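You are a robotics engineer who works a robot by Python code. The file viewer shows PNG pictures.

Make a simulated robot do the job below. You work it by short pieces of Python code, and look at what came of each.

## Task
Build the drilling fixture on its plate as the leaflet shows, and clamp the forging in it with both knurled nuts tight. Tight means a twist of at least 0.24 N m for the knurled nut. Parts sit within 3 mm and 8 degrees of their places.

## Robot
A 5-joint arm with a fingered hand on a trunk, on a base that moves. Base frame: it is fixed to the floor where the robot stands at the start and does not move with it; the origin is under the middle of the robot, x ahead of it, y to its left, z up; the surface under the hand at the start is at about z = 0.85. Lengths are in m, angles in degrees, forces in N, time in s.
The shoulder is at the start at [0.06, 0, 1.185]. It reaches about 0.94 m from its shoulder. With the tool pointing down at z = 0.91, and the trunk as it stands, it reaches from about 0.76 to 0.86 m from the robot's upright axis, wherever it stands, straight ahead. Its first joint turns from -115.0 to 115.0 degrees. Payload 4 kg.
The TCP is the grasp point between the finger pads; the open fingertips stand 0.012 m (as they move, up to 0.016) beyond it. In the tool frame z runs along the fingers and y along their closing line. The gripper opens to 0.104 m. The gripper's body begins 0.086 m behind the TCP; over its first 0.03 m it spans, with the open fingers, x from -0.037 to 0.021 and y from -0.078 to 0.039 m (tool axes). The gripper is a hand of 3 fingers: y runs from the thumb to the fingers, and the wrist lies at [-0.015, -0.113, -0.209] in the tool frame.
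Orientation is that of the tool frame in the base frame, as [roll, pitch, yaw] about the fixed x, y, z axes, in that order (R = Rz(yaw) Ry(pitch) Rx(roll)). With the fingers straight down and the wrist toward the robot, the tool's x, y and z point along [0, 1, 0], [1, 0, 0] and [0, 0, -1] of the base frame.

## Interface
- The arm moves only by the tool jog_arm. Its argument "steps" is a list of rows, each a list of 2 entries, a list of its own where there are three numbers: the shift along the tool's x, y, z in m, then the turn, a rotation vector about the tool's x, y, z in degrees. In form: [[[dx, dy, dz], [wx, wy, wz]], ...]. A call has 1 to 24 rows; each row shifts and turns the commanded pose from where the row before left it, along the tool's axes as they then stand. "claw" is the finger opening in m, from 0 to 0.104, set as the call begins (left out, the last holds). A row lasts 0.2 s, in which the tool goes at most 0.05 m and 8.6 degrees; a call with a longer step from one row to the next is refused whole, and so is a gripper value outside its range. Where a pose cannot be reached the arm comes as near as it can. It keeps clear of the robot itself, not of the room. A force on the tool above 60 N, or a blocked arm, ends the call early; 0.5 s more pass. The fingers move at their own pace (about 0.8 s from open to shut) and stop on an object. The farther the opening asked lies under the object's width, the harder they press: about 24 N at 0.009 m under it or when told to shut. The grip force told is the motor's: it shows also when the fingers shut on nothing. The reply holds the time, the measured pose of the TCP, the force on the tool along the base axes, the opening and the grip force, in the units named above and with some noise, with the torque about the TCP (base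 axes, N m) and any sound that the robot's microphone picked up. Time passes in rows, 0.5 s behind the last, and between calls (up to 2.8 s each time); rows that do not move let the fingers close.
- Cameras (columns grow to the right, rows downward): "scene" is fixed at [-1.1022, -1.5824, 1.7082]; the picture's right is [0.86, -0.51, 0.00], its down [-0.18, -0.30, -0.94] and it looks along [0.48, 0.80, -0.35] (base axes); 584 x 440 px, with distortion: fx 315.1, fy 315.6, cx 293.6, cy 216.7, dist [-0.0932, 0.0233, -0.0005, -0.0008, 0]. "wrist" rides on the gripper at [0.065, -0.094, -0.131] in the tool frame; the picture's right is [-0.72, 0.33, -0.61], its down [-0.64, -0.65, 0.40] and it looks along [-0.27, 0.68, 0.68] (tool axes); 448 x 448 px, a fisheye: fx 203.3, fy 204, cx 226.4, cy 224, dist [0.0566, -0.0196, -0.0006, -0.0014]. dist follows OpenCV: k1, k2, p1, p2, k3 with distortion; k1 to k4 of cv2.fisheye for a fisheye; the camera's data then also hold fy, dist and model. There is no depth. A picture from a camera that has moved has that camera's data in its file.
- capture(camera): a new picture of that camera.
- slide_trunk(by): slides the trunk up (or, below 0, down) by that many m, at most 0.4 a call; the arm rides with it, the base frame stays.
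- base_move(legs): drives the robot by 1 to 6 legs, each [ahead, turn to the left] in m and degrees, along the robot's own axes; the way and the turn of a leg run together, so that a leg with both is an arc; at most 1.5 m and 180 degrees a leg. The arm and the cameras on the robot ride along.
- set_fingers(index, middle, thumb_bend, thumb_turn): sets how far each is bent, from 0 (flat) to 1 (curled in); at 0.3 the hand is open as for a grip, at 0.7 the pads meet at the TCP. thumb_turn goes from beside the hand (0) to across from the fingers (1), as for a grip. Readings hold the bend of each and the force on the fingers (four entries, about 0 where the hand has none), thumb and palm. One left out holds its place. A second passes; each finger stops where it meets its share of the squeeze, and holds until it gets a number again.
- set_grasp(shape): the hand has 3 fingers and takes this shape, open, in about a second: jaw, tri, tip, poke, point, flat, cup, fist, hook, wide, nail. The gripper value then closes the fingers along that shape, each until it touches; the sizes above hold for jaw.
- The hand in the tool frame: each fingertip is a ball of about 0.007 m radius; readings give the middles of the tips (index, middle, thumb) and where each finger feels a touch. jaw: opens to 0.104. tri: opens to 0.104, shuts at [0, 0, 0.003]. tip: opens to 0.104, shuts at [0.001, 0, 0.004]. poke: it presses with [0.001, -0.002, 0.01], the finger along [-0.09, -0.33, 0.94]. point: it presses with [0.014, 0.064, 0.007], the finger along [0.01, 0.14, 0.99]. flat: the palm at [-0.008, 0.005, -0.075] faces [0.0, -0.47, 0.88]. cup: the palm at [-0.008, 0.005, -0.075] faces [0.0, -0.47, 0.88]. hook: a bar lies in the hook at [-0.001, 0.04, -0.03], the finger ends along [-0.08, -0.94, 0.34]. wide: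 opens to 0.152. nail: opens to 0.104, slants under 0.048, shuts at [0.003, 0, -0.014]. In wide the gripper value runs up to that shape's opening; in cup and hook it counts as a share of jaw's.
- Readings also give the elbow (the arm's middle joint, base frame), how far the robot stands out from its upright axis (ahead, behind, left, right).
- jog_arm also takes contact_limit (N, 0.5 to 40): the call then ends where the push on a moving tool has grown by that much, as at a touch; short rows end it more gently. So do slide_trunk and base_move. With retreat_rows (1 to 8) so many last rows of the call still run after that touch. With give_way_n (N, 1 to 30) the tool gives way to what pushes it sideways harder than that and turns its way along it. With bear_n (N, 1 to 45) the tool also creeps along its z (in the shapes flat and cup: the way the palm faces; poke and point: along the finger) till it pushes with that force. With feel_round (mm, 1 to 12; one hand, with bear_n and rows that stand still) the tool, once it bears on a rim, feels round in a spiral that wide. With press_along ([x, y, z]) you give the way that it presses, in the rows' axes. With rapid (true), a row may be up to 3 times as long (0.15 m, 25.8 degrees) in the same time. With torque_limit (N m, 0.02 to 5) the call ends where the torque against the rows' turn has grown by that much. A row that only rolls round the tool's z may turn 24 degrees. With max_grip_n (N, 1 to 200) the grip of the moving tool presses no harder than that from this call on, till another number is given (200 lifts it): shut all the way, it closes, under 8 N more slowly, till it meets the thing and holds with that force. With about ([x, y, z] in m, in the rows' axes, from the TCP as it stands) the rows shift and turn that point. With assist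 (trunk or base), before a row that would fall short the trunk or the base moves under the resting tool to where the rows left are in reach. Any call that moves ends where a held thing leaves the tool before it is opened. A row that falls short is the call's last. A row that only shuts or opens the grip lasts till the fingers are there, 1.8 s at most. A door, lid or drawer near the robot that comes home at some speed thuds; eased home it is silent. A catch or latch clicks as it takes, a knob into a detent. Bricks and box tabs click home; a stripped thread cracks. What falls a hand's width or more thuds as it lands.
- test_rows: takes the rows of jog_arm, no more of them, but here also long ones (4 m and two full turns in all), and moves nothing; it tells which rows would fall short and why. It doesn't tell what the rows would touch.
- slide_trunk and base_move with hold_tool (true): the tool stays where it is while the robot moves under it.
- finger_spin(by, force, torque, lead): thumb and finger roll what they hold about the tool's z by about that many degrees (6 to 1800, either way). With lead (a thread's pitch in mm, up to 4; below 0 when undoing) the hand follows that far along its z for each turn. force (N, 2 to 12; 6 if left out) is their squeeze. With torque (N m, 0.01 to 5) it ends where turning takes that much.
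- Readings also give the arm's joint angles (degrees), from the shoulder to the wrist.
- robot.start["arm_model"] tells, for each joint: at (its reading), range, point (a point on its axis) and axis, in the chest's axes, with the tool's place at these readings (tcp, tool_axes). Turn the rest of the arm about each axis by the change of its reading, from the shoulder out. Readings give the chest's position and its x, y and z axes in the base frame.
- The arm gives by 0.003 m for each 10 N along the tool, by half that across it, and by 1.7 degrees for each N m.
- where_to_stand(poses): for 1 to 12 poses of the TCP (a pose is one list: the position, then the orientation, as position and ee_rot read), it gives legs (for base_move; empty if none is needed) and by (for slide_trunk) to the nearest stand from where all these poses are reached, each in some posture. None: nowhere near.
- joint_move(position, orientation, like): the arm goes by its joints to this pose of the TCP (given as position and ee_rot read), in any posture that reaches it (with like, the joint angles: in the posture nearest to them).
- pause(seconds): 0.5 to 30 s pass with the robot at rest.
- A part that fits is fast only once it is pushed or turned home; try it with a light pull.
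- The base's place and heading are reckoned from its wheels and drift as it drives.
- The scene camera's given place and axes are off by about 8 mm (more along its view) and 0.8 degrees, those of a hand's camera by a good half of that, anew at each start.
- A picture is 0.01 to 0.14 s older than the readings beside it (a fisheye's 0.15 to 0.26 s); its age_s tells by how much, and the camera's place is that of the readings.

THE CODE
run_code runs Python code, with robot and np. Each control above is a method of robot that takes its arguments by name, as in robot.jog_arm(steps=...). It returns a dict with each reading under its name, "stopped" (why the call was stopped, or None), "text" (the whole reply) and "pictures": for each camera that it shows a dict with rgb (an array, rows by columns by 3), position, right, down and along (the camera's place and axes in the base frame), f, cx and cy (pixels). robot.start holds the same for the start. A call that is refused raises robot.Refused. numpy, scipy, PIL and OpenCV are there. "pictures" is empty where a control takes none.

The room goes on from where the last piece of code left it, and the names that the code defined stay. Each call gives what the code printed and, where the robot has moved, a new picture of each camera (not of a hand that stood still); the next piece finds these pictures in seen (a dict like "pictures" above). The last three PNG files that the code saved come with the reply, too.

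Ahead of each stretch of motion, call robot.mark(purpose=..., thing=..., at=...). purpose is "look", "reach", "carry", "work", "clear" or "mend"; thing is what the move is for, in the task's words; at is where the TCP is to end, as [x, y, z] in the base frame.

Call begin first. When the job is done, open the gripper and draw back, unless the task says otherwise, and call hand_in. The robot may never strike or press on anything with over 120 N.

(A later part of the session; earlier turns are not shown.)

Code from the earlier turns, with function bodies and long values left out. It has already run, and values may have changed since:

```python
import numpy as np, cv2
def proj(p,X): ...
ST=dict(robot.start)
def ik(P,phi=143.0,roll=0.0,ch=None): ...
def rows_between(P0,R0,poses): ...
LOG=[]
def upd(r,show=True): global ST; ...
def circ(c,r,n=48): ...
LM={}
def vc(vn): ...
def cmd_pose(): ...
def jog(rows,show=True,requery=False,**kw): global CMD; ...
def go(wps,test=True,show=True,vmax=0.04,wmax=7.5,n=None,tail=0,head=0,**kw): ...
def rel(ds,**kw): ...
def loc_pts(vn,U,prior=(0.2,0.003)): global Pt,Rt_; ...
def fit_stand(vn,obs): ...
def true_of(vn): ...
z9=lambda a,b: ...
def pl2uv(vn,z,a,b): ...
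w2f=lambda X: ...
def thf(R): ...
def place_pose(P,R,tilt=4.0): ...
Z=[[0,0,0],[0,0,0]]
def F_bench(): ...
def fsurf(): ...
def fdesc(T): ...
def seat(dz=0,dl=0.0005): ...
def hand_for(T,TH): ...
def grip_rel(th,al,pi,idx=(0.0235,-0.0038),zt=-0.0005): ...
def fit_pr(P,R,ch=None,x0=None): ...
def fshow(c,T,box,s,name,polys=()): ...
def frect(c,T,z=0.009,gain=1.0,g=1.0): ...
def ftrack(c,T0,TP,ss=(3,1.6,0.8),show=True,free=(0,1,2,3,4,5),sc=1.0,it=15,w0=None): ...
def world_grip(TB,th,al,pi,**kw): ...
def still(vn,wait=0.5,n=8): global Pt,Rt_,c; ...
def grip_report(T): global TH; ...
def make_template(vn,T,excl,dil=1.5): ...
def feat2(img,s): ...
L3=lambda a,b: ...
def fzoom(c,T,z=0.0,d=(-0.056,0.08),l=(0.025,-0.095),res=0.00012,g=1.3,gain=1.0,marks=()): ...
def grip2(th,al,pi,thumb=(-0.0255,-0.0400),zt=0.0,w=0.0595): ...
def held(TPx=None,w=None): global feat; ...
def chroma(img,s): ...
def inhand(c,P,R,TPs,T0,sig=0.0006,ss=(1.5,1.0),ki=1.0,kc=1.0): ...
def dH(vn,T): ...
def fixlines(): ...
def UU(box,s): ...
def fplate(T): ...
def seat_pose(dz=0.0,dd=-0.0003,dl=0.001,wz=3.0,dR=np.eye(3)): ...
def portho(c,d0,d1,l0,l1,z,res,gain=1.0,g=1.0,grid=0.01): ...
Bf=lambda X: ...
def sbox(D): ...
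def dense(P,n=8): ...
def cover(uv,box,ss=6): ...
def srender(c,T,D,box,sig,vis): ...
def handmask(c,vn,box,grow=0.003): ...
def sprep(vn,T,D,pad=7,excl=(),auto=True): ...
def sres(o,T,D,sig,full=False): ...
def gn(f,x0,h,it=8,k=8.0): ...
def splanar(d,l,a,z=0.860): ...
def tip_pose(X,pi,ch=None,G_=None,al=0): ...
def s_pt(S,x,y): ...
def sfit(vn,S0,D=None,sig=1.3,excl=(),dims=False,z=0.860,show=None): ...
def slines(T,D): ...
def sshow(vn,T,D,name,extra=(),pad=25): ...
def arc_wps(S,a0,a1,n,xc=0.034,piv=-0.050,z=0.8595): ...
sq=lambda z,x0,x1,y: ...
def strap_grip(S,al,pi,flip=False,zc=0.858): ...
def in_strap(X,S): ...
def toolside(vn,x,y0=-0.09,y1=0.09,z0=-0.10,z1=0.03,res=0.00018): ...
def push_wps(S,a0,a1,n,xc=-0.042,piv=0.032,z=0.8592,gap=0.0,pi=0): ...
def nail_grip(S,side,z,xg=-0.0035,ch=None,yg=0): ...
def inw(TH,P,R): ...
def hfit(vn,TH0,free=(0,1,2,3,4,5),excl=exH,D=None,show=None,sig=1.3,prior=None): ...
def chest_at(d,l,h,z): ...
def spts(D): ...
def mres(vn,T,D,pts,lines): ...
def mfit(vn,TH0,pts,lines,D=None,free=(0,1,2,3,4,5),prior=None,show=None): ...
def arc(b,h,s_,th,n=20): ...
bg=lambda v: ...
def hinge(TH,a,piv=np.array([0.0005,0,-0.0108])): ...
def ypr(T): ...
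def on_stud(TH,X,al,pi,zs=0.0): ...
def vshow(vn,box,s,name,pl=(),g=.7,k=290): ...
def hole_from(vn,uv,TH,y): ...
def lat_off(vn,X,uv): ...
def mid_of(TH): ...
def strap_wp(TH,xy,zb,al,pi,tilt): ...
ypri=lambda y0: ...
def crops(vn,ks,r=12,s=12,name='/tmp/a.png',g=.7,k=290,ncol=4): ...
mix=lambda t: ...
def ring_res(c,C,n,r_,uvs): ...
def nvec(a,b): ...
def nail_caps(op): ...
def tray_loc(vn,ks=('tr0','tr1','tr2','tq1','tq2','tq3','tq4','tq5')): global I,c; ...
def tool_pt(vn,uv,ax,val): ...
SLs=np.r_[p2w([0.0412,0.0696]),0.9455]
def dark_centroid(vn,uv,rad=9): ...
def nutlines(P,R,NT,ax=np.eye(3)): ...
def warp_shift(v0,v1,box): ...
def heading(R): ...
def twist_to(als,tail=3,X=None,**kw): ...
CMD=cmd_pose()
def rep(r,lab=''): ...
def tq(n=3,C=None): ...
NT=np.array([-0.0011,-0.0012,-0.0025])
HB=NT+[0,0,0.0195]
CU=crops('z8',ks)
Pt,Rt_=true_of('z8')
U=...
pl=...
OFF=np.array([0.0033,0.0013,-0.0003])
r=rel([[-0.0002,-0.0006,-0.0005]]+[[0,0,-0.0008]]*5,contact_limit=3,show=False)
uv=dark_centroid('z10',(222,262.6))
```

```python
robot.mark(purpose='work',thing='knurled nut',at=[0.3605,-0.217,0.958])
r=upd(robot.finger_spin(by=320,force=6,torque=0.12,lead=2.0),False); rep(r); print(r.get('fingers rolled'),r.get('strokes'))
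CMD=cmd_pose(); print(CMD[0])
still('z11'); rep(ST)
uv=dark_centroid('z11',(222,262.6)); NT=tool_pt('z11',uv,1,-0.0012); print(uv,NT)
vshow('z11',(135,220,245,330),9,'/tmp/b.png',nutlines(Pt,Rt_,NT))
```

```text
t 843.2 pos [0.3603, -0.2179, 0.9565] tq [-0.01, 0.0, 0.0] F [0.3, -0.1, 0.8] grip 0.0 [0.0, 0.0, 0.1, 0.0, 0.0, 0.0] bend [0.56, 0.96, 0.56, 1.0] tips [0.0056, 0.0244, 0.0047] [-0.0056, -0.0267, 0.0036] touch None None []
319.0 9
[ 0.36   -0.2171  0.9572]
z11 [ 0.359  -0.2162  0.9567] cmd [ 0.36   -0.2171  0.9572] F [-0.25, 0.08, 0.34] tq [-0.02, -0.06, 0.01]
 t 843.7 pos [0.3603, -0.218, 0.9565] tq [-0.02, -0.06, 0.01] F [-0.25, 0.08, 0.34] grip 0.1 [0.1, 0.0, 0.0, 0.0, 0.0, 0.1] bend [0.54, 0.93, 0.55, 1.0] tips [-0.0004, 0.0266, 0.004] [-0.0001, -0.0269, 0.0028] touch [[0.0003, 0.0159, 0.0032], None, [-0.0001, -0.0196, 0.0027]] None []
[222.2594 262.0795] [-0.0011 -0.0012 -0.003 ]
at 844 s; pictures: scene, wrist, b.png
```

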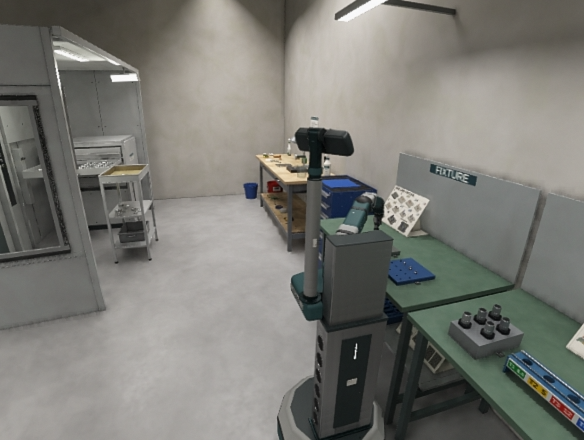

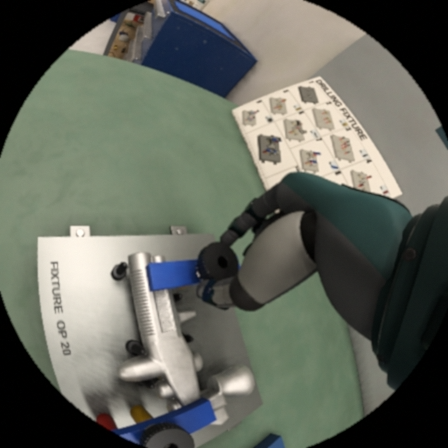

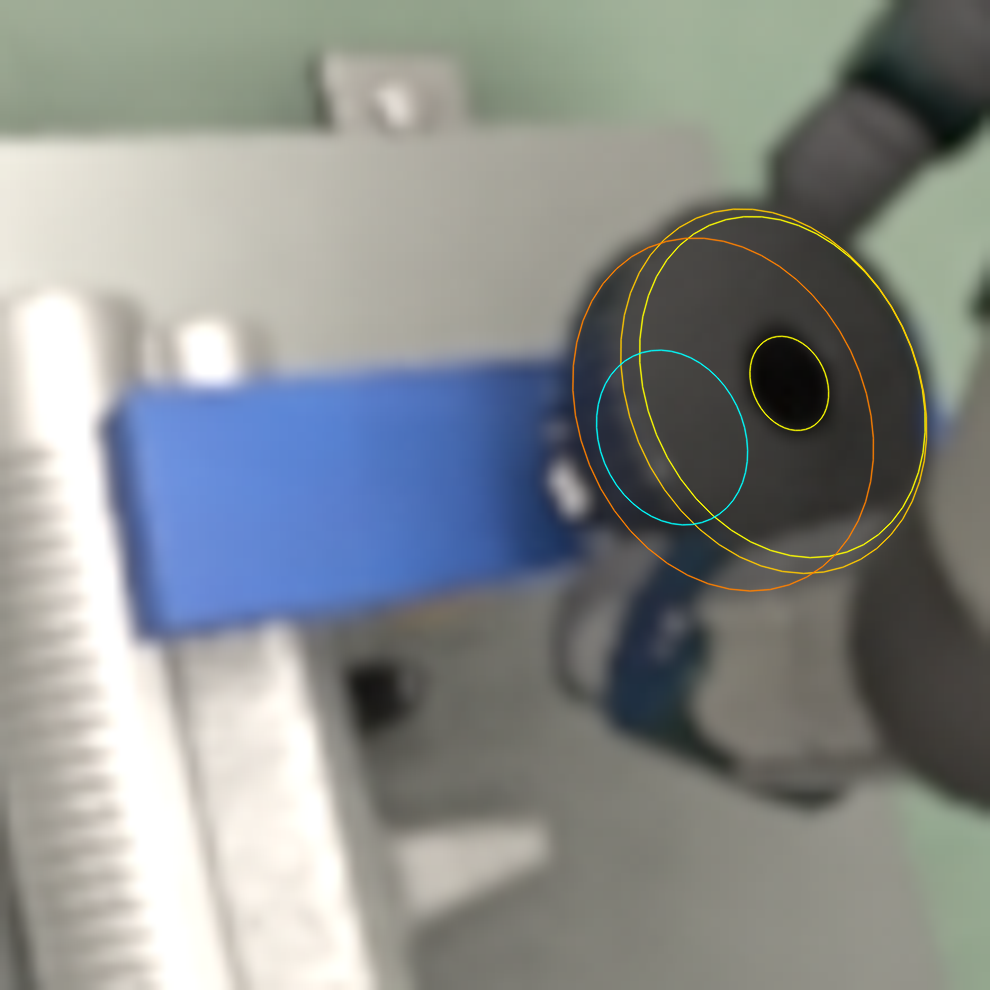

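```python
robot.mark(purpose='work',thing='knurled nut',at=[0.3603,-0.2175,0.9535])
r=upd(robot.finger_spin(by=1100,force=11,torque=0.18,lead=2.0),False); rep(r); print(r.get('fingers rolled'),r.get('strokes'))
CMD=cmd_pose(); print(CMD[0])
still('z12'); rep(ST)
uv=dark_centroid('z12',(222,262.6)); NT=tool_pt('z12',uv,1,-0.0012); print(uv,NT)
vshow('z12',(135,220,245,330),9,'/tmp/b.png',nutlines(Pt,Rt_,NT))
```

```text
t 896.0 pos [0.3607, -0.2163, 0.9526] tq [0.02, 0.02, -0.01] F [0.77, 0.16, 0.1] grip 9.0 [7.7, 0.0, 0.1, 0.0, 7.1, 0.0] bend [0.6, 1.0, 0.56, 1.0] tips [-0.0008, 0.0204, 0.0039] [0.0002, -0.0253, 0.0033] touch [[-0.0001, 0.0151, 0.0037], None, [-0.0004, -0.018, 0.0039]] the wrist has no room to roll []
841.0 22
[ 0.3603 -0.2166  0.9531]
z12 [ 0.3606 -0.2168  0.9526] cmd [ 0.3603 -0.2166  0.9531] F [0.48, 0.01, 0.26] tq [0.03, -0.01, -0.01]
 t 896.5 pos [0.3607, -0.2163, 0.9526] tq [0.03, -0.01, -0.01] F [0.48, 0.01, 0.26] grip 8.4 [7.7, 0.1, 0.0, 0.0, 7.1, 0.0] bend [0.6, 1.0, 0.56, 1.0] tips [-0.0008, 0.0204, 0.0039] [0.0002, -0.0253, 0.0033] touch [[-0.0005, 0.0154, 0.0034], None, [-0.0001, -0.0191, 0.0034]] None []
[221.5424 262.8311] [-0.0015 -0.0012 -0.0016]
at 897 s; pictures: scene, wrist, b.png
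```

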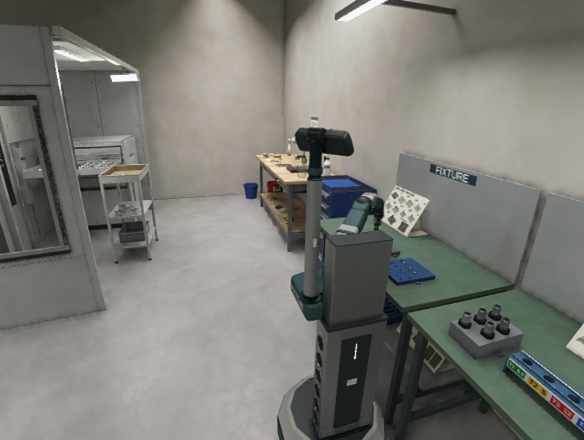

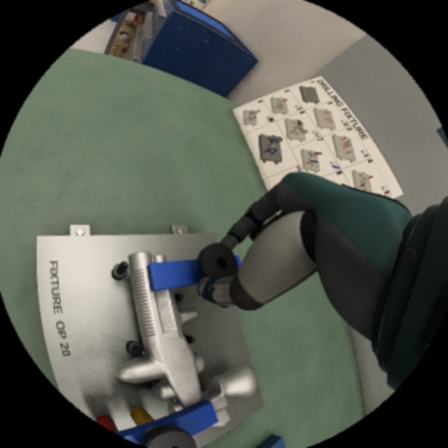

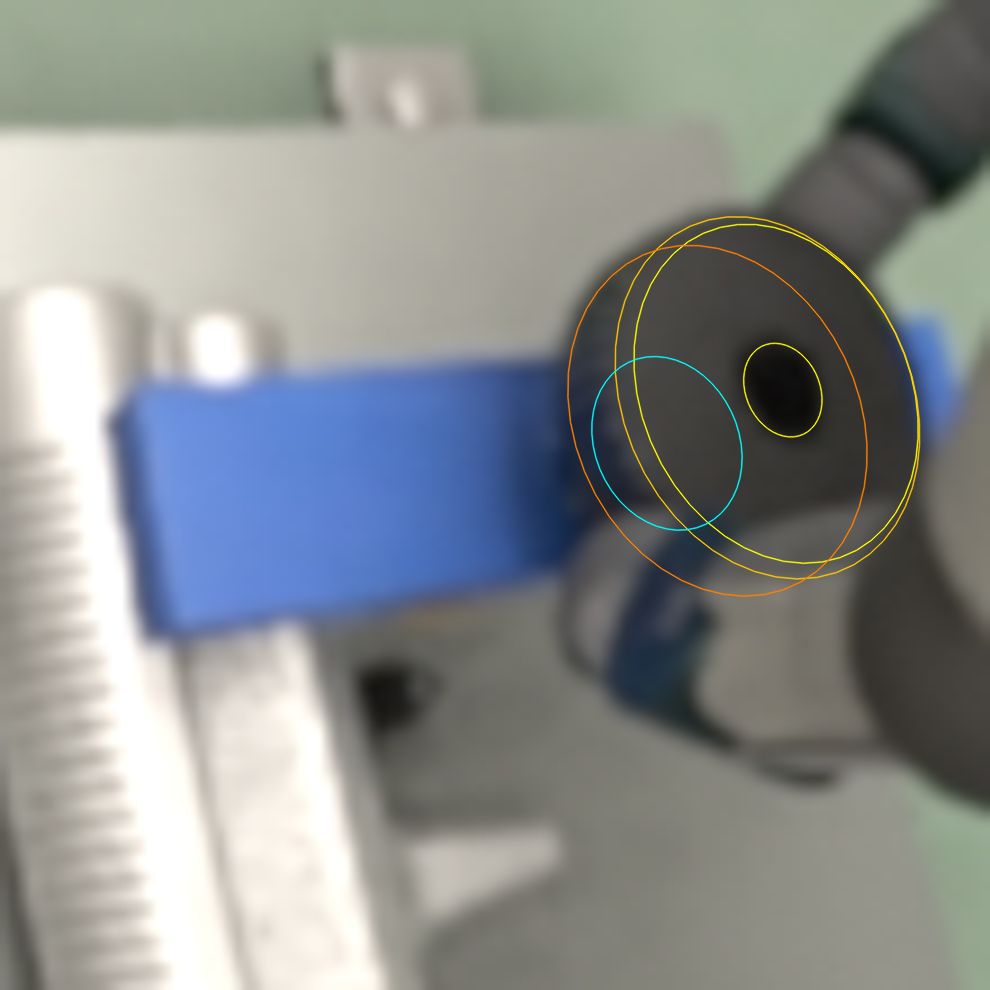

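```python
robot.mark(purpose='work',thing='knurled nut',at=[0.3635,-0.2217,0.953])
NC=np.array([0.3607,-0.2163])+(CMD[1]@[-0.001,-0.0012,0])[:2]
r=jog([Z]*3,claw=0.0,max_grip_n=24,show=False); rep(r)
r=upd(robot.set_fingers(thumb_turn=0.94),False); rep(r); t1=tq(1)
if abs(ST['fingertips'][2][0])<0.011:
    r=jog([[[-0.0015,0,0],[0,0,0]]]*4+[Z]*1,show=False); rep(r); t1=tq(3)
```

```text
t 897.4 pos [0.3606, -0.2161, 0.9528] tq [0.01, 0.04, 0.04] F [0.71, -0.45, 0.09] grip 24.6 [22.1, 0.0, 0.0, 0.0, 21.6, 0.0] bend [0.6, 1.0, 0.57, 1.0] tips [0.0002, 0.0191, 0.0046] [0.0002, -0.0241, 0.0032] touch [[-0.0004, 0.0152, 0.004], None, [0.0006, -0.0195, 0.0034]] None []
 t 898.4 pos [0.3626, -0.2128, 0.9511] tq [-0.02, -0.12, 0.01] F [3.38, 0.15, -0.13] grip 15.9 [19.5, 0.0, 0.1, 0.0, 13.0, 0.0] bend [0.63, 1.0, 0.62, 0.91] tips [0.0001, 0.0167, 0.0025] [0.0201, -0.0116, 0.0001] touch [[-0.0002, 0.0133, 0.003], None, [0.0153, -0.0087, -0.002]] None []
twist [0.03] mean 0.032 Ftool [[3.1, 8.4, 0.3]]
 t 898.9 pos [0.3625, -0.2132, 0.9511] tq [0.0, -0.13, 0.04] F [5.38, 7.13, -0.3] grip 17.2 [20.6, 0.0, 0.0, 0.0, 13.5, 0.1] bend [0.63, 1.0, 0.64, 0.91] tips [-0.0005, 0.0175, 0.0028] [0.02, -0.01, -0.0007] touch [[0.0001, 0.0124, 0.0025], None, [0.0159, -0.0093, -0.0022]] None []
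at 899 s; pictures: scene, wrist
```

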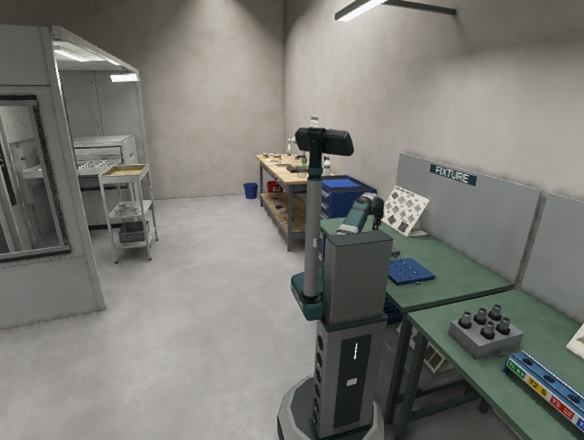

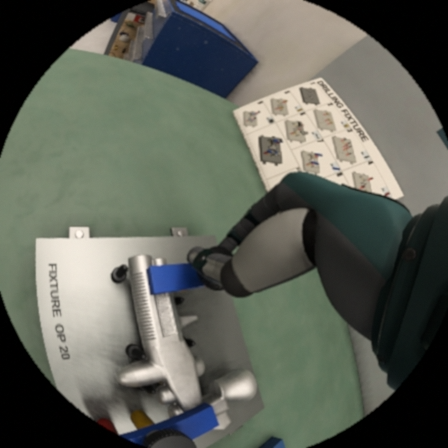

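```python
P1=np.r_[0.3603,-0.2166,0.9531]+CMD[1]@[-0.0052,0,0]
robot.mark(purpose='mend',thing='knurled nut',at=P1.tolist())
r=upd(robot.set_fingers(thumb_bend=0.5,thumb_turn=0.89),False); rep(r)
P0,R0=CMD
poses=[tip_pose(P0+(P1-P0)*t,0,G_=np.zeros(3))[:2] for t in(0,0.4,0.8,1)]
r=jog(rows_between(P0,R0,poses)+[Z]*1,claw=0.043,show=False); rep(r); print(r['shape'])
still('z13',wait=0)
uv=dark_centroid('z13',(218,259)); print(uv, tool_pt('z13',uv,1,-0.0012))
vshow('z13',(170,215,270,315),10,'/tmp/a.png',nutlines(Pt,Rt_,tool_pt('z13',uv,1,-0.0012)))
```

```text
t 899.8 pos [0.3601, -0.2166, 0.9544] tq [0.02, -0.02, 0.01] F [3.57, 3.95, -0.06] grip 1.2 [2.6, 0.0, 0.0, 0.0, 0.0, 0.0] bend [0.59, 1.0, 0.5, 0.88] tips [-0.0003, 0.0194, 0.0041] [0.0215, -0.0297, -0.0012] touch [[-0.0005, 0.0152, 0.004], None, None] None []
 t 901.2 pos [0.3641, -0.2212, 0.9515] tq [-0.01, 0.01, 0.05] F [-0.2, -0.3, -0.1] grip 0.0 [0.1, 0.0, 0.0, 0.0, 0.1, 0.1] bend [0.53, 0.93, 0.52, 1.0] tips [0.0006, 0.0292, 0.0045] [0.0004, -0.03, 0.0029] touch None None []
tip
z13 [ 0.3625 -0.221   0.9527] cmd [ 0.3631 -0.221   0.9531] F [3.57, 3.95, -0.06] tq [-0.01, 0.01, 0.05]
[218.3751 259.54  ] [ 0.0028 -0.0012 -0.0024]
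at 901 s; pictures: scene, wrist, a.png
```

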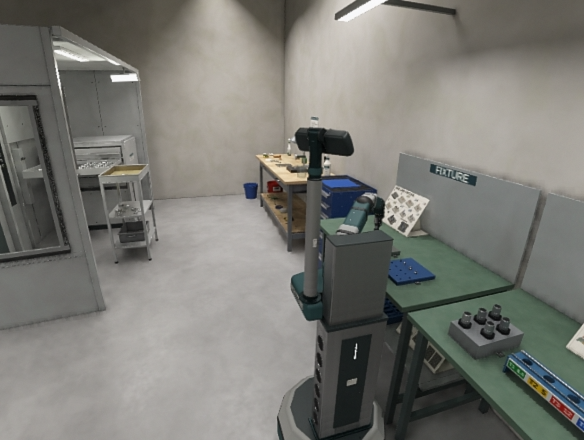

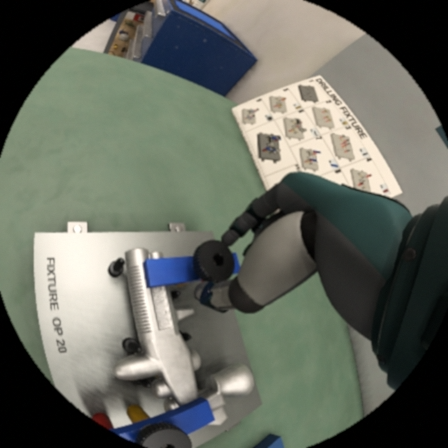

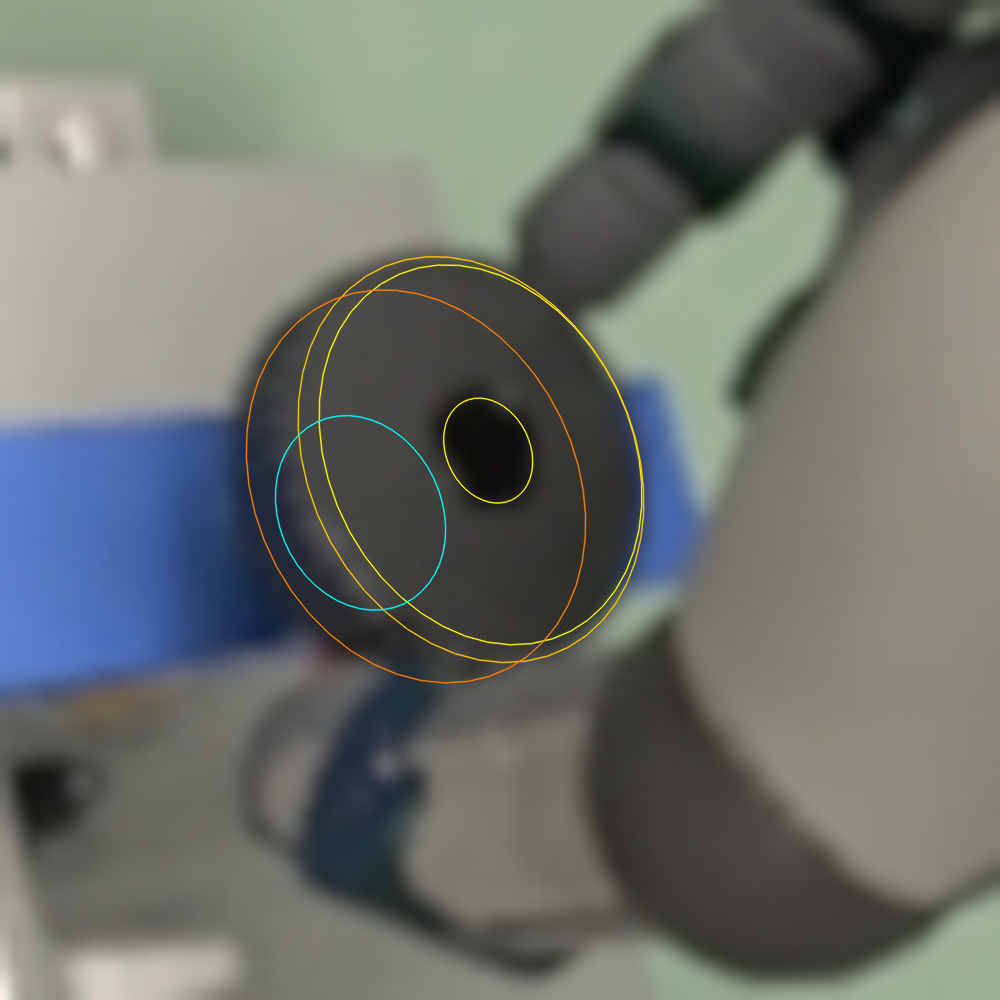

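```python
robot.mark(purpose='work',thing='knurled nut',at=[0.367,-0.227,0.953])
NC=np.array([0.3635,-0.2211])+(CMD[1]@[0.003,-0.0012,0])[:2]
r=jog([Z]*3+[[[-0.0017,0,0],[0,0,0]]]*3+[Z],claw=0.0,max_grip_n=24,show=False); rep(r); t1=tq(2)
```

```text
t 903.6 pos [0.3677, -0.2285, 0.9544] tq [-0.03, -0.02, 0.14] F [4.2, -8.8, -0.2] grip 24.1 [16.4, 0.1, 0.0, 0.0, 19.0, 0.0] bend [0.64, 1.0, 0.58, 1.0] tips [-0.0008, 0.0162, 0.0022] [0.0026, -0.0195, 0.002] touch [[0.0017, 0.0118, 0.0024], None, [0.0041, -0.0162, 0.0022]] None []
twist [0.09 0.1 ] mean 0.097 Ftool [[-10.4, -1.0, 0.2], [-11.0, -1.8, 0.3]]
 t 904.6 pos [0.3674, -0.2285, 0.9543] tq [-0.01, -0.05, 0.13] F [4.25, -10.27, -0.29] grip 23.4 [17.1, 0.0, 0.1, 0.0, 20.0, 0.0] bend [0.64, 1.0, 0.58, 1.0] tips [0.0003, 0.0164, 0.0034] [0.0009, -0.0196, 0.0025] touch [[0.0018, 0.0132, 0.0031], None, [0.0035, -0.0156, 0.0023]] None []
at 905 s; pictures: scene, wrist
```

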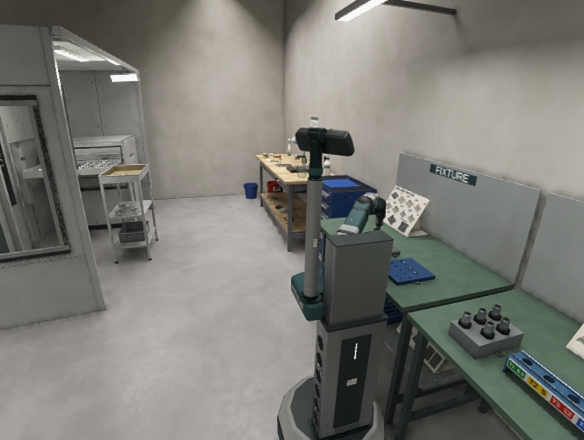

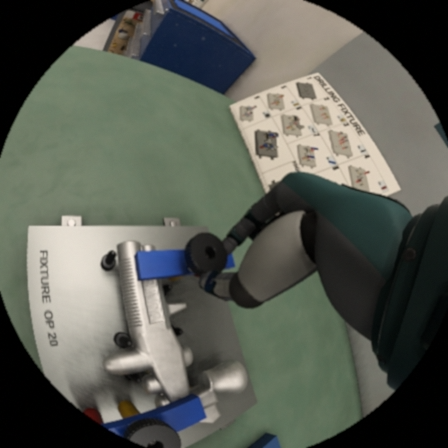

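```python
P1=np.r_[0.3603,-0.2166,0.9531]+CMD[1]@[-0.003,0,0]
robot.mark(purpose='mend',thing='knurled nut',at=P1.tolist())
P0,R0=CMD
poses=[tip_pose(P0+(P1-P0)*t,0,G_=np.zeros(3))[:2] for t in(0,0.3,0.7,1)]
r=jog(rows_between(P0,R0,poses)+[Z]*1,claw=0.043,show=False); rep(r); print(r['shape'])
still('z14',wait=0)
uv=dark_centroid('z14',(219,260)); print(uv, tool_pt('z14',uv,1,-0.0012))
vshow('z14',(170,215,270,315),10,'/tmp/a.png',nutlines(Pt,Rt_,tool_pt('z14',uv,1,-0.0012)))
```

```text
t 907.1 pos [0.3623, -0.2211, 0.9526] tq [0.0, -0.03, 0.01] F [-0.1, 0.3, 0.4] grip 0.1 [0.0, 0.0, 0.0, 0.0, 0.0, 0.0] bend [0.53, 0.93, 0.53, 1.0] tips [-0.0001, 0.0292, 0.0046] [-0.0003, -0.03, 0.003] touch None None []
tip
z14 [ 0.3618 -0.2198  0.954 ] cmd [ 0.3619 -0.2191  0.9531] F [4.25, -10.27, -0.29] tq [0.0, -0.03, 0.01]
[218.863 260.483] [ 0.0018 -0.0012 -0.0018]
at 907 s; pictures: scene, wrist, a.png
```

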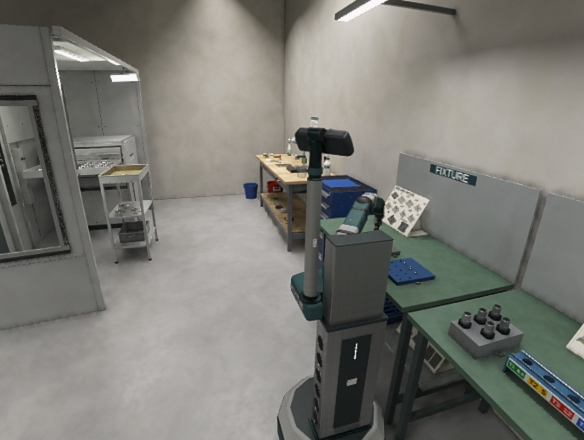

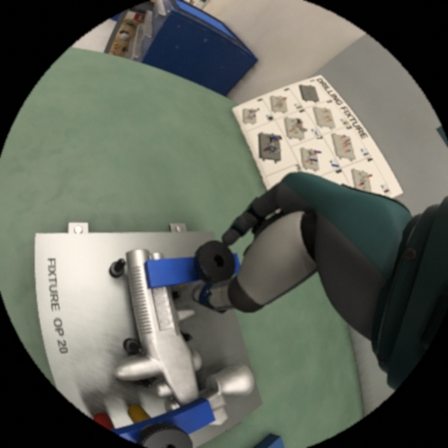

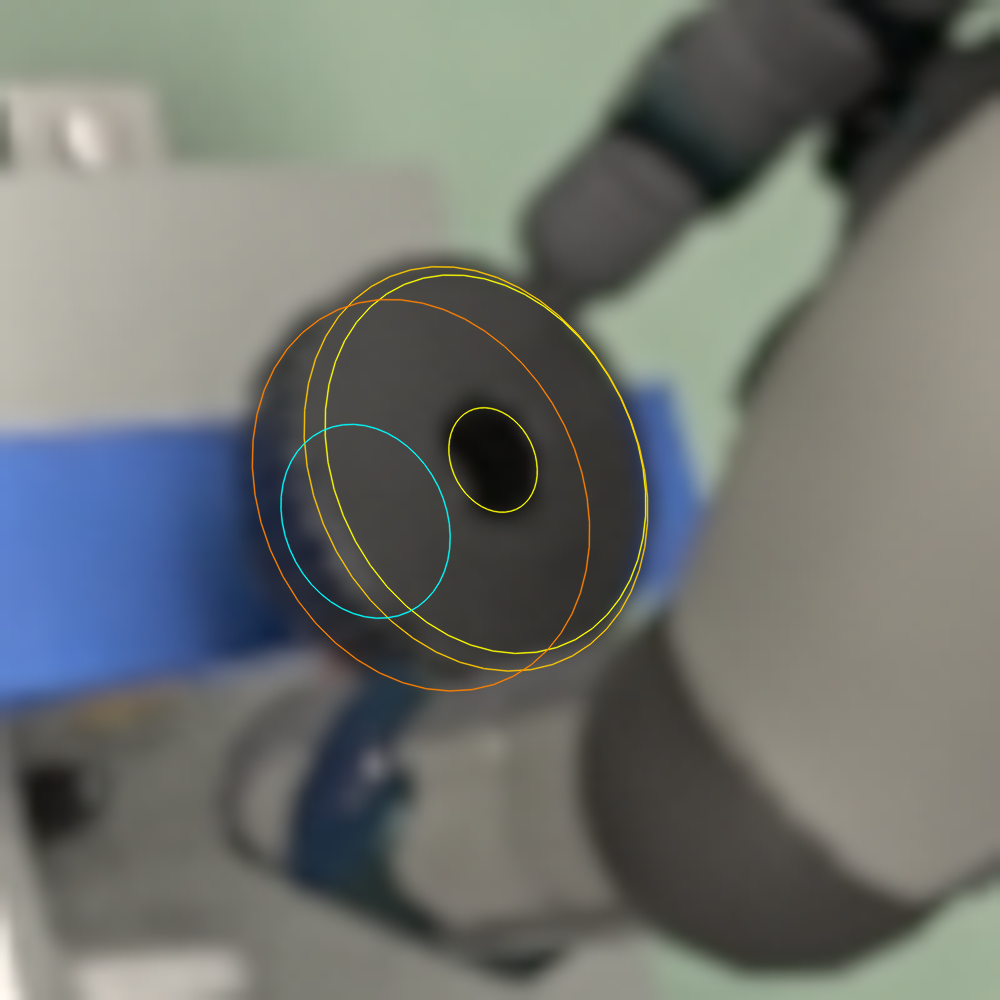

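```python
robot.mark(purpose='work',thing='knurled nut',at=[0.364,-0.223,0.953])
NC=np.array([0.3621,-0.2205])+(CMD[1]@[0.002,-0.0012,0])[:2]
r=jog([Z]*4,claw=0.0,max_grip_n=24,show=False); rep(r)
if abs(r['mean force'][1])<5:
    r=upd(robot.set_fingers(thumb_turn=0.97),False); rep(r); t1=tq(3)
```

```text
t 909.2 pos [0.362, -0.22, 0.9525] tq [-0.02, 0.02, 0.01] F [0.0, -0.18, 0.01] grip 24.4 [22.4, 0.0, 0.0, 0.0, 23.2, 0.0] bend [0.6, 1.0, 0.58, 1.0] tips [-0.0003, 0.0196, 0.004] [-0.0001, -0.0228, 0.0035] touch [[-0.0012, 0.0168, 0.004], None, [0.0008, -0.02, 0.0031]] None []
 t 910.4 pos [0.3624, -0.2209, 0.9532] tq [-0.03, -0.02, 0.28] F [2.27, -4.29, -0.04] grip 22.0 [22.0, 0.1, 0.0, 0.0, 21.8, 0.1] bend [0.6, 1.0, 0.57, 0.97] tips [0.0, 0.0195, 0.0051] [0.0054, -0.0243, 0.0037] touch [[0.0002, 0.0154, 0.0045], None, [0.007, -0.0191, 0.0028]] None []
twist [0.28 0.26 0.29] mean 0.275 Ftool [[-7.3, -0.2, -0.1], [-7.1, -0.9, -0.1], [-7.1, -0.8, 0.1]]
 t 911.9 pos [0.3626, -0.2209, 0.9532] tq [-0.02, 0.02, 0.3] F [3.1, -6.48, -0.11] grip 21.7 [21.3, 0.0, 0.0, 0.0, 22.4, 0.0] bend [0.6, 1.0, 0.57, 0.97] tips [0.0, 0.0195, 0.0051] [0.0069, -0.0246, 0.0026] touch [[-0.0005, 0.0159, 0.0039], None, [0.0072, -0.0193, 0.0035]] None []
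at 912 s; pictures: scene, wrist
```

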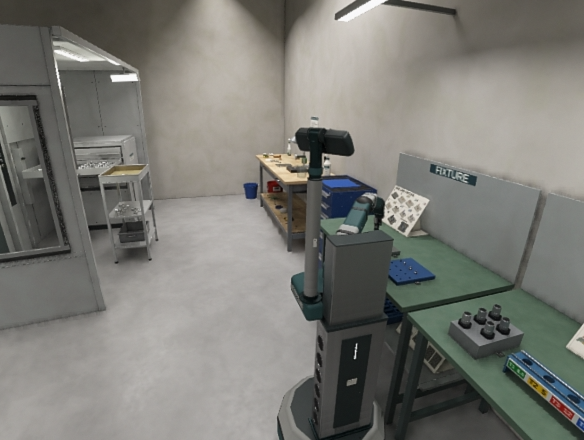

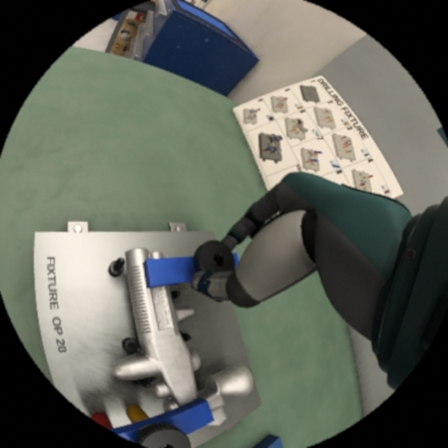

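```python
r=jog([[[-0.001,0,0],[0,0,0]]]*4+[Z],show=False); rep(r); t1=tq(4)
```

```text
t 912.9 pos [0.3633, -0.2206, 0.9518] tq [-0.02, 0.01, 0.34] F [2.0, -4.3, 0.2] grip 21.7 [21.9, 0.0, 0.0, 0.0, 22.2, 0.0] bend [0.6, 1.0, 0.57, 0.97] tips [0.0, 0.0195, 0.0051] [0.0069, -0.0246, 0.0026] touch [[-0.0005, 0.0155, 0.0037], None, [0.0082, -0.0187, 0.0039]] None []
twist [0.29 0.3  0.29 0.25] mean 0.284 Ftool [[-3.9, -0.3, -0.2], [-3.3, 0.1, -0.2], [-3.5, -0.7, -0.1], [-3.6, -0.5, -0.1]]
 t 915.0 pos [0.3634, -0.2207, 0.9518] tq [0.01, -0.01, 0.26] F [1.47, -3.33, 0.08] grip 21.4 [21.7, 0.0, 0.0, 0.0, 22.0, 0.0] bend [0.6, 1.0, 0.57, 0.97] tips [0.0, 0.0195, 0.0051] [0.0084, -0.0237, 0.0027] touch [[-0.0003, 0.0152, 0.0041], None, [0.0078, -0.0192, 0.0035]] None []
at 915 s; pictures: scene, wrist
```

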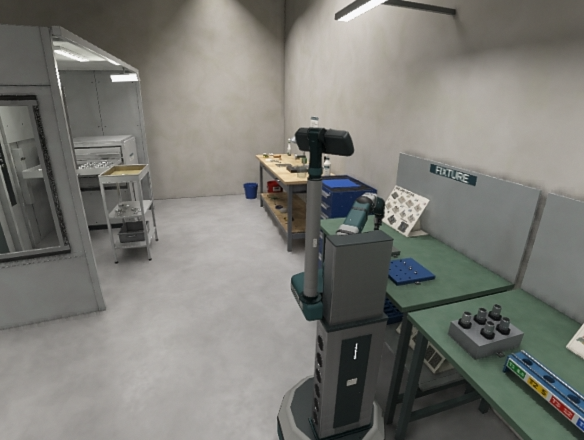

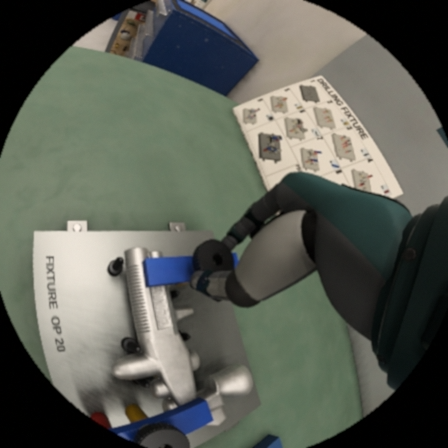

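```python
r=jog([[[-0.001,0,0],[0,0,0]]]*4+[Z],show=False); rep(r); t1=tq(4)
```

```text
t 916.0 pos [0.3662, -0.2263, 0.9525] tq [0.01, -0.06, 0.16] F [0.1, -2.9, 0.0] grip 18.8 [18.1, 0.1, 0.0, 0.1, 20.5, 0.1] bend [0.62, 1.0, 0.58, 0.94] tips [-0.0001, 0.0168, 0.0036] [0.0139, -0.0245, 0.0037] touch [[0.0019, 0.0136, 0.0026], None, [0.0132, -0.0183, 0.0025]] None []
twist [0.17 0.18 0.14 0.16] mean 0.164 Ftool [[-2.9, -1.6, 1.1], [-3.2, -1.8, 0.8], [-4.1, -2.1, 1.1], [-3.5, -2.1, 1.1]]
 t 918.0 pos [0.3664, -0.2267, 0.9525] tq [-0.02, -0.05, 0.19] F [0.08, -4.11, -1.14] grip 19.4 [18.2, 0.0, 0.0, 0.0, 20.6, 0.0] bend [0.62, 1.0, 0.58, 0.94] tips [-0.0001, 0.0168, 0.0036] [0.0139, -0.0245, 0.0037] touch [[0.0025, 0.0139, 0.0029], None, [0.013, -0.0191, 0.0019]] None []
at 918 s; pictures: scene, wrist
```

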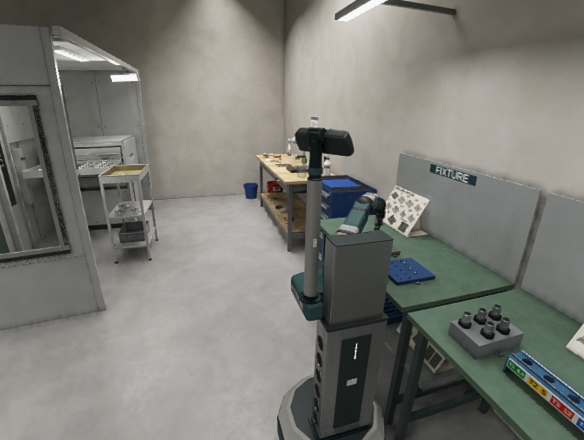

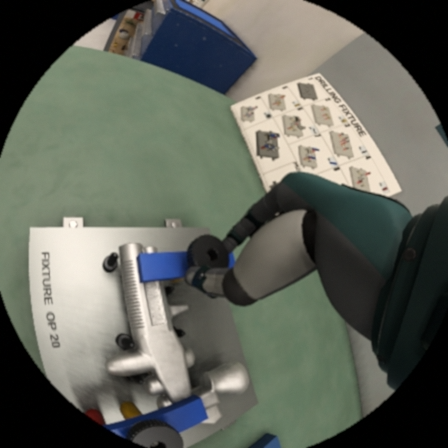

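```python
r=upd(robot.set_fingers(thumb_turn=0.925),False); rep(r); t1=tq(4)
```

```text
t 918.9 pos [0.3669, -0.2266, 0.9531] tq [-0.01, -0.05, 0.27] F [0.26, -5.12, -0.85] grip 20.6 [18.2, 0.1, 0.0, 0.1, 21.5, 0.1] bend [0.63, 1.0, 0.58, 0.93] tips [-0.0001, 0.0168, 0.0036] [0.014, -0.0226, 0.0015] touch [[0.002, 0.0131, 0.0034], None, [0.0147, -0.019, 0.0026]] None []
twist [0.23 0.2  0.23 0.24] mean 0.226 Ftool [[-6.2, -2.5, 0.9], [-6.8, -3.0, 0.2], [-6.1, -2.9, 0.5], [-6.5, -2.5, 0.8]]
 t 921.0 pos [0.3668, -0.2266, 0.9531] tq [-0.09, -0.09, 0.28] F [1.3, -6.82, -0.85] grip 19.7 [18.4, 0.1, 0.1, 0.1, 21.6, 0.1] bend [0.63, 1.0, 0.58, 0.93] tips [-0.0001, 0.0168, 0.0036] [0.014, -0.0226, 0.0015] touch [[0.0019, 0.0131, 0.0036], None, [0.0135, -0.0188, 0.0026]] None []
at 921 s; pictures: scene, wrist
```

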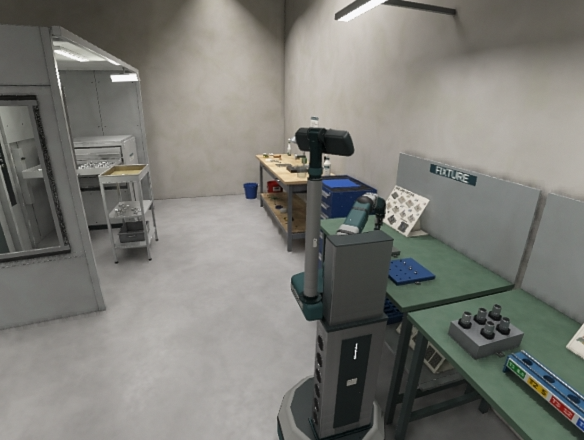

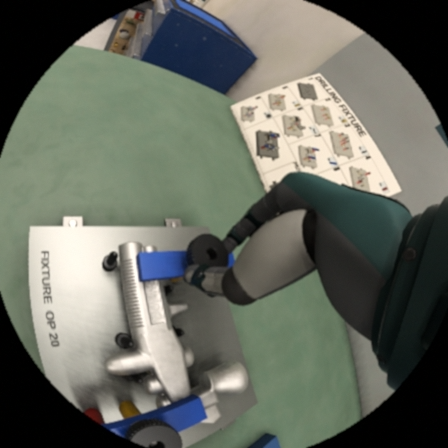

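```python
r=upd(robot.set_fingers(thumb_turn=0.905),False); rep(r); t1=tq(4)
```

```text
t 921.8 pos [0.367, -0.228, 0.9526] tq [-0.05, -0.07, 0.35] F [2.17, -8.74, -0.95] grip 18.8 [17.4, 0.0, 0.1, 0.0, 19.5, 0.0] bend [0.64, 1.0, 0.58, 0.9] tips [0.0, 0.0156, 0.0032] [0.019, -0.0228, 0.0019] touch [[0.0023, 0.0115, 0.0027], None, [0.0179, -0.0195, 0.0022]] None []
twist [0.35 0.29 0.35 0.35] mean 0.334 Ftool [[-11.2, -2.1, 1.1], [-11.6, -2.5, 1.0], [-11.9, -2.0, 0.9], [-11.9, -2.5, 1.1]]
 t 923.9 pos [0.367, -0.2279, 0.9526] tq [-0.05, -0.09, 0.39] F [4.26, -11.42, -1.08] grip 18.9 [17.6, 0.0, 0.1, 0.0, 19.5, 0.0] bend [0.64, 1.0, 0.58, 0.9] tips [0.0, 0.0156, 0.0032] [0.019, -0.0228, 0.0019] touch [[0.002, 0.0125, 0.0032], None, [0.0186, -0.0195, 0.002]] None []
at 924 s; pictures: scene, wrist
```

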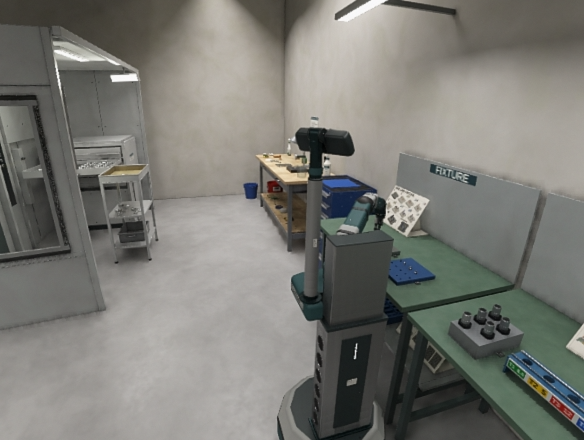

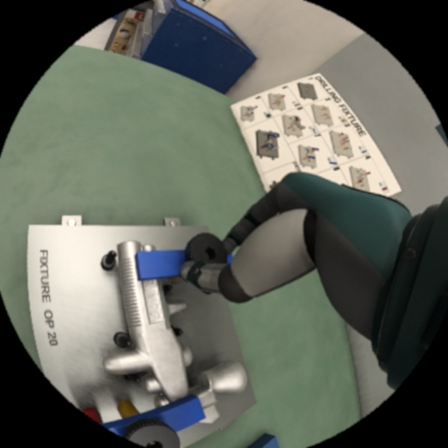

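```python
c0=vc('z14'); P_,R_=true_of('z14')
def cam_at(P):
    R=ik(np.array(P),143,0)[1]; d=dict(c0); M=R@R_.T
    d['position']=P+M@(c0['position']-P_)
    for k in('right','down','along'): d[k]=M@c0[k]
    return d
pts=np.array([LM[k] for k in('cBL','cTL','cTR','cBR','SLt','SRt','HL','HR')])
for P in([0.36,-0.25,1.06],[0.36,-0.30,1.06],[0.33,-0.30,1.08],[0.38,-0.32,1.05],[0.35,-0.34,1.08],[0.30,-0.27,1.08]):
    P=np.array(P); print(P,ik(P,143,0)[2],proj(cam_at(P),pts).round().astype(int).tolist())
```

```text
[ 0.36 -0.25  1.06] True [[44, 245], [173, 237], [211, 374], [88, 422], [159, 262], [119, 377], [163, 270], [88, 371]]
[ 0.36 -0.3   1.06] True [[32, 220], [157, 211], [200, 348], [73, 398], [140, 228], [99, 342], [148, 243], [73, 344]]
[ 0.33 -0.3   1.08] True [[53, 219], [167, 213], [205, 339], [87, 384], [155, 228], [118, 328], [159, 241], [89, 332]]
[ 0.38 -0.32  1.05] True [[13, 214], [142, 202], [189, 345], [57, 398], [120, 218], [76, 339], [132, 234], [54, 341]]
[ 0.35 -0.34  1.08] True [[30, 207], [145, 197], [187, 324], [66, 372], [127, 209], [89, 310], [136, 225], [66, 318]]
[ 0.3  -0.27  1.08] True [[79, 226], [189, 224], [222, 346], [109, 388], [182, 240], [147, 335], [181, 252], [114, 338]]
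at 924 s; pictures: none, as the robot has not moved
```

```python
END=np.array([0.335,-0.29,1.075])
robot.mark(purpose='clear',thing='knurled nut',at=END.tolist())
r=upd(robot.set_fingers(thumb_bend=0.5),False); rep(r)
a=CMD[0]+OFF
r=go([np.r_[a+[0.001,-0.002,0.022],143,0],np.r_[END,143,0]],claw=0.06,head=1,tail=1,vmax=0.03,show=False); rep(r)
still('z15')
vshow('z15',(20,175,250,405),5,'/tmp/a.png',[],g=.8,k=270)
c=vc('z15')
vshow('z15',(200,60,400,220),6,'/tmp/b.png',[],g=1,k=255)
```

```text
t 924.9 pos [0.367, -0.226, 0.955] tq [-0.01, 0.0, 0.0] F [2.92, -3.3, -0.54] grip 0.9 [1.8, 0.0, 0.1, 0.0, 0.1, 0.1] bend [0.61, 1.0, 0.52, 0.91] tips [0.0002, 0.0178, 0.0047] [0.0155, -0.0327, 0.0017] touch [[0.0029, 0.0117, 0.0037], None, None] None []
 t 928.8 pos [0.3312, -0.2919, 1.0762] tq [0.02, 0.0, -0.01] F [1.0, -0.6, 0.4] grip 0.0 [0.0, 0.0, 0.0, 0.0, 0.0, 0.1] bend [0.46, 0.93, 0.47, 1.0] tips [0.0005, 0.0368, 0.0035] [-0.0011, -0.0382, 0.0032] touch None None []
z15 [ 0.3336 -0.2924  1.0749] cmd [ 0.3317 -0.2913  1.0753] F [-0.05, 0.39, 0.19] tq [-0.03, 0.02, -0.03]
at 929 s; pictures: scene, wrist, a.png, b.png
```

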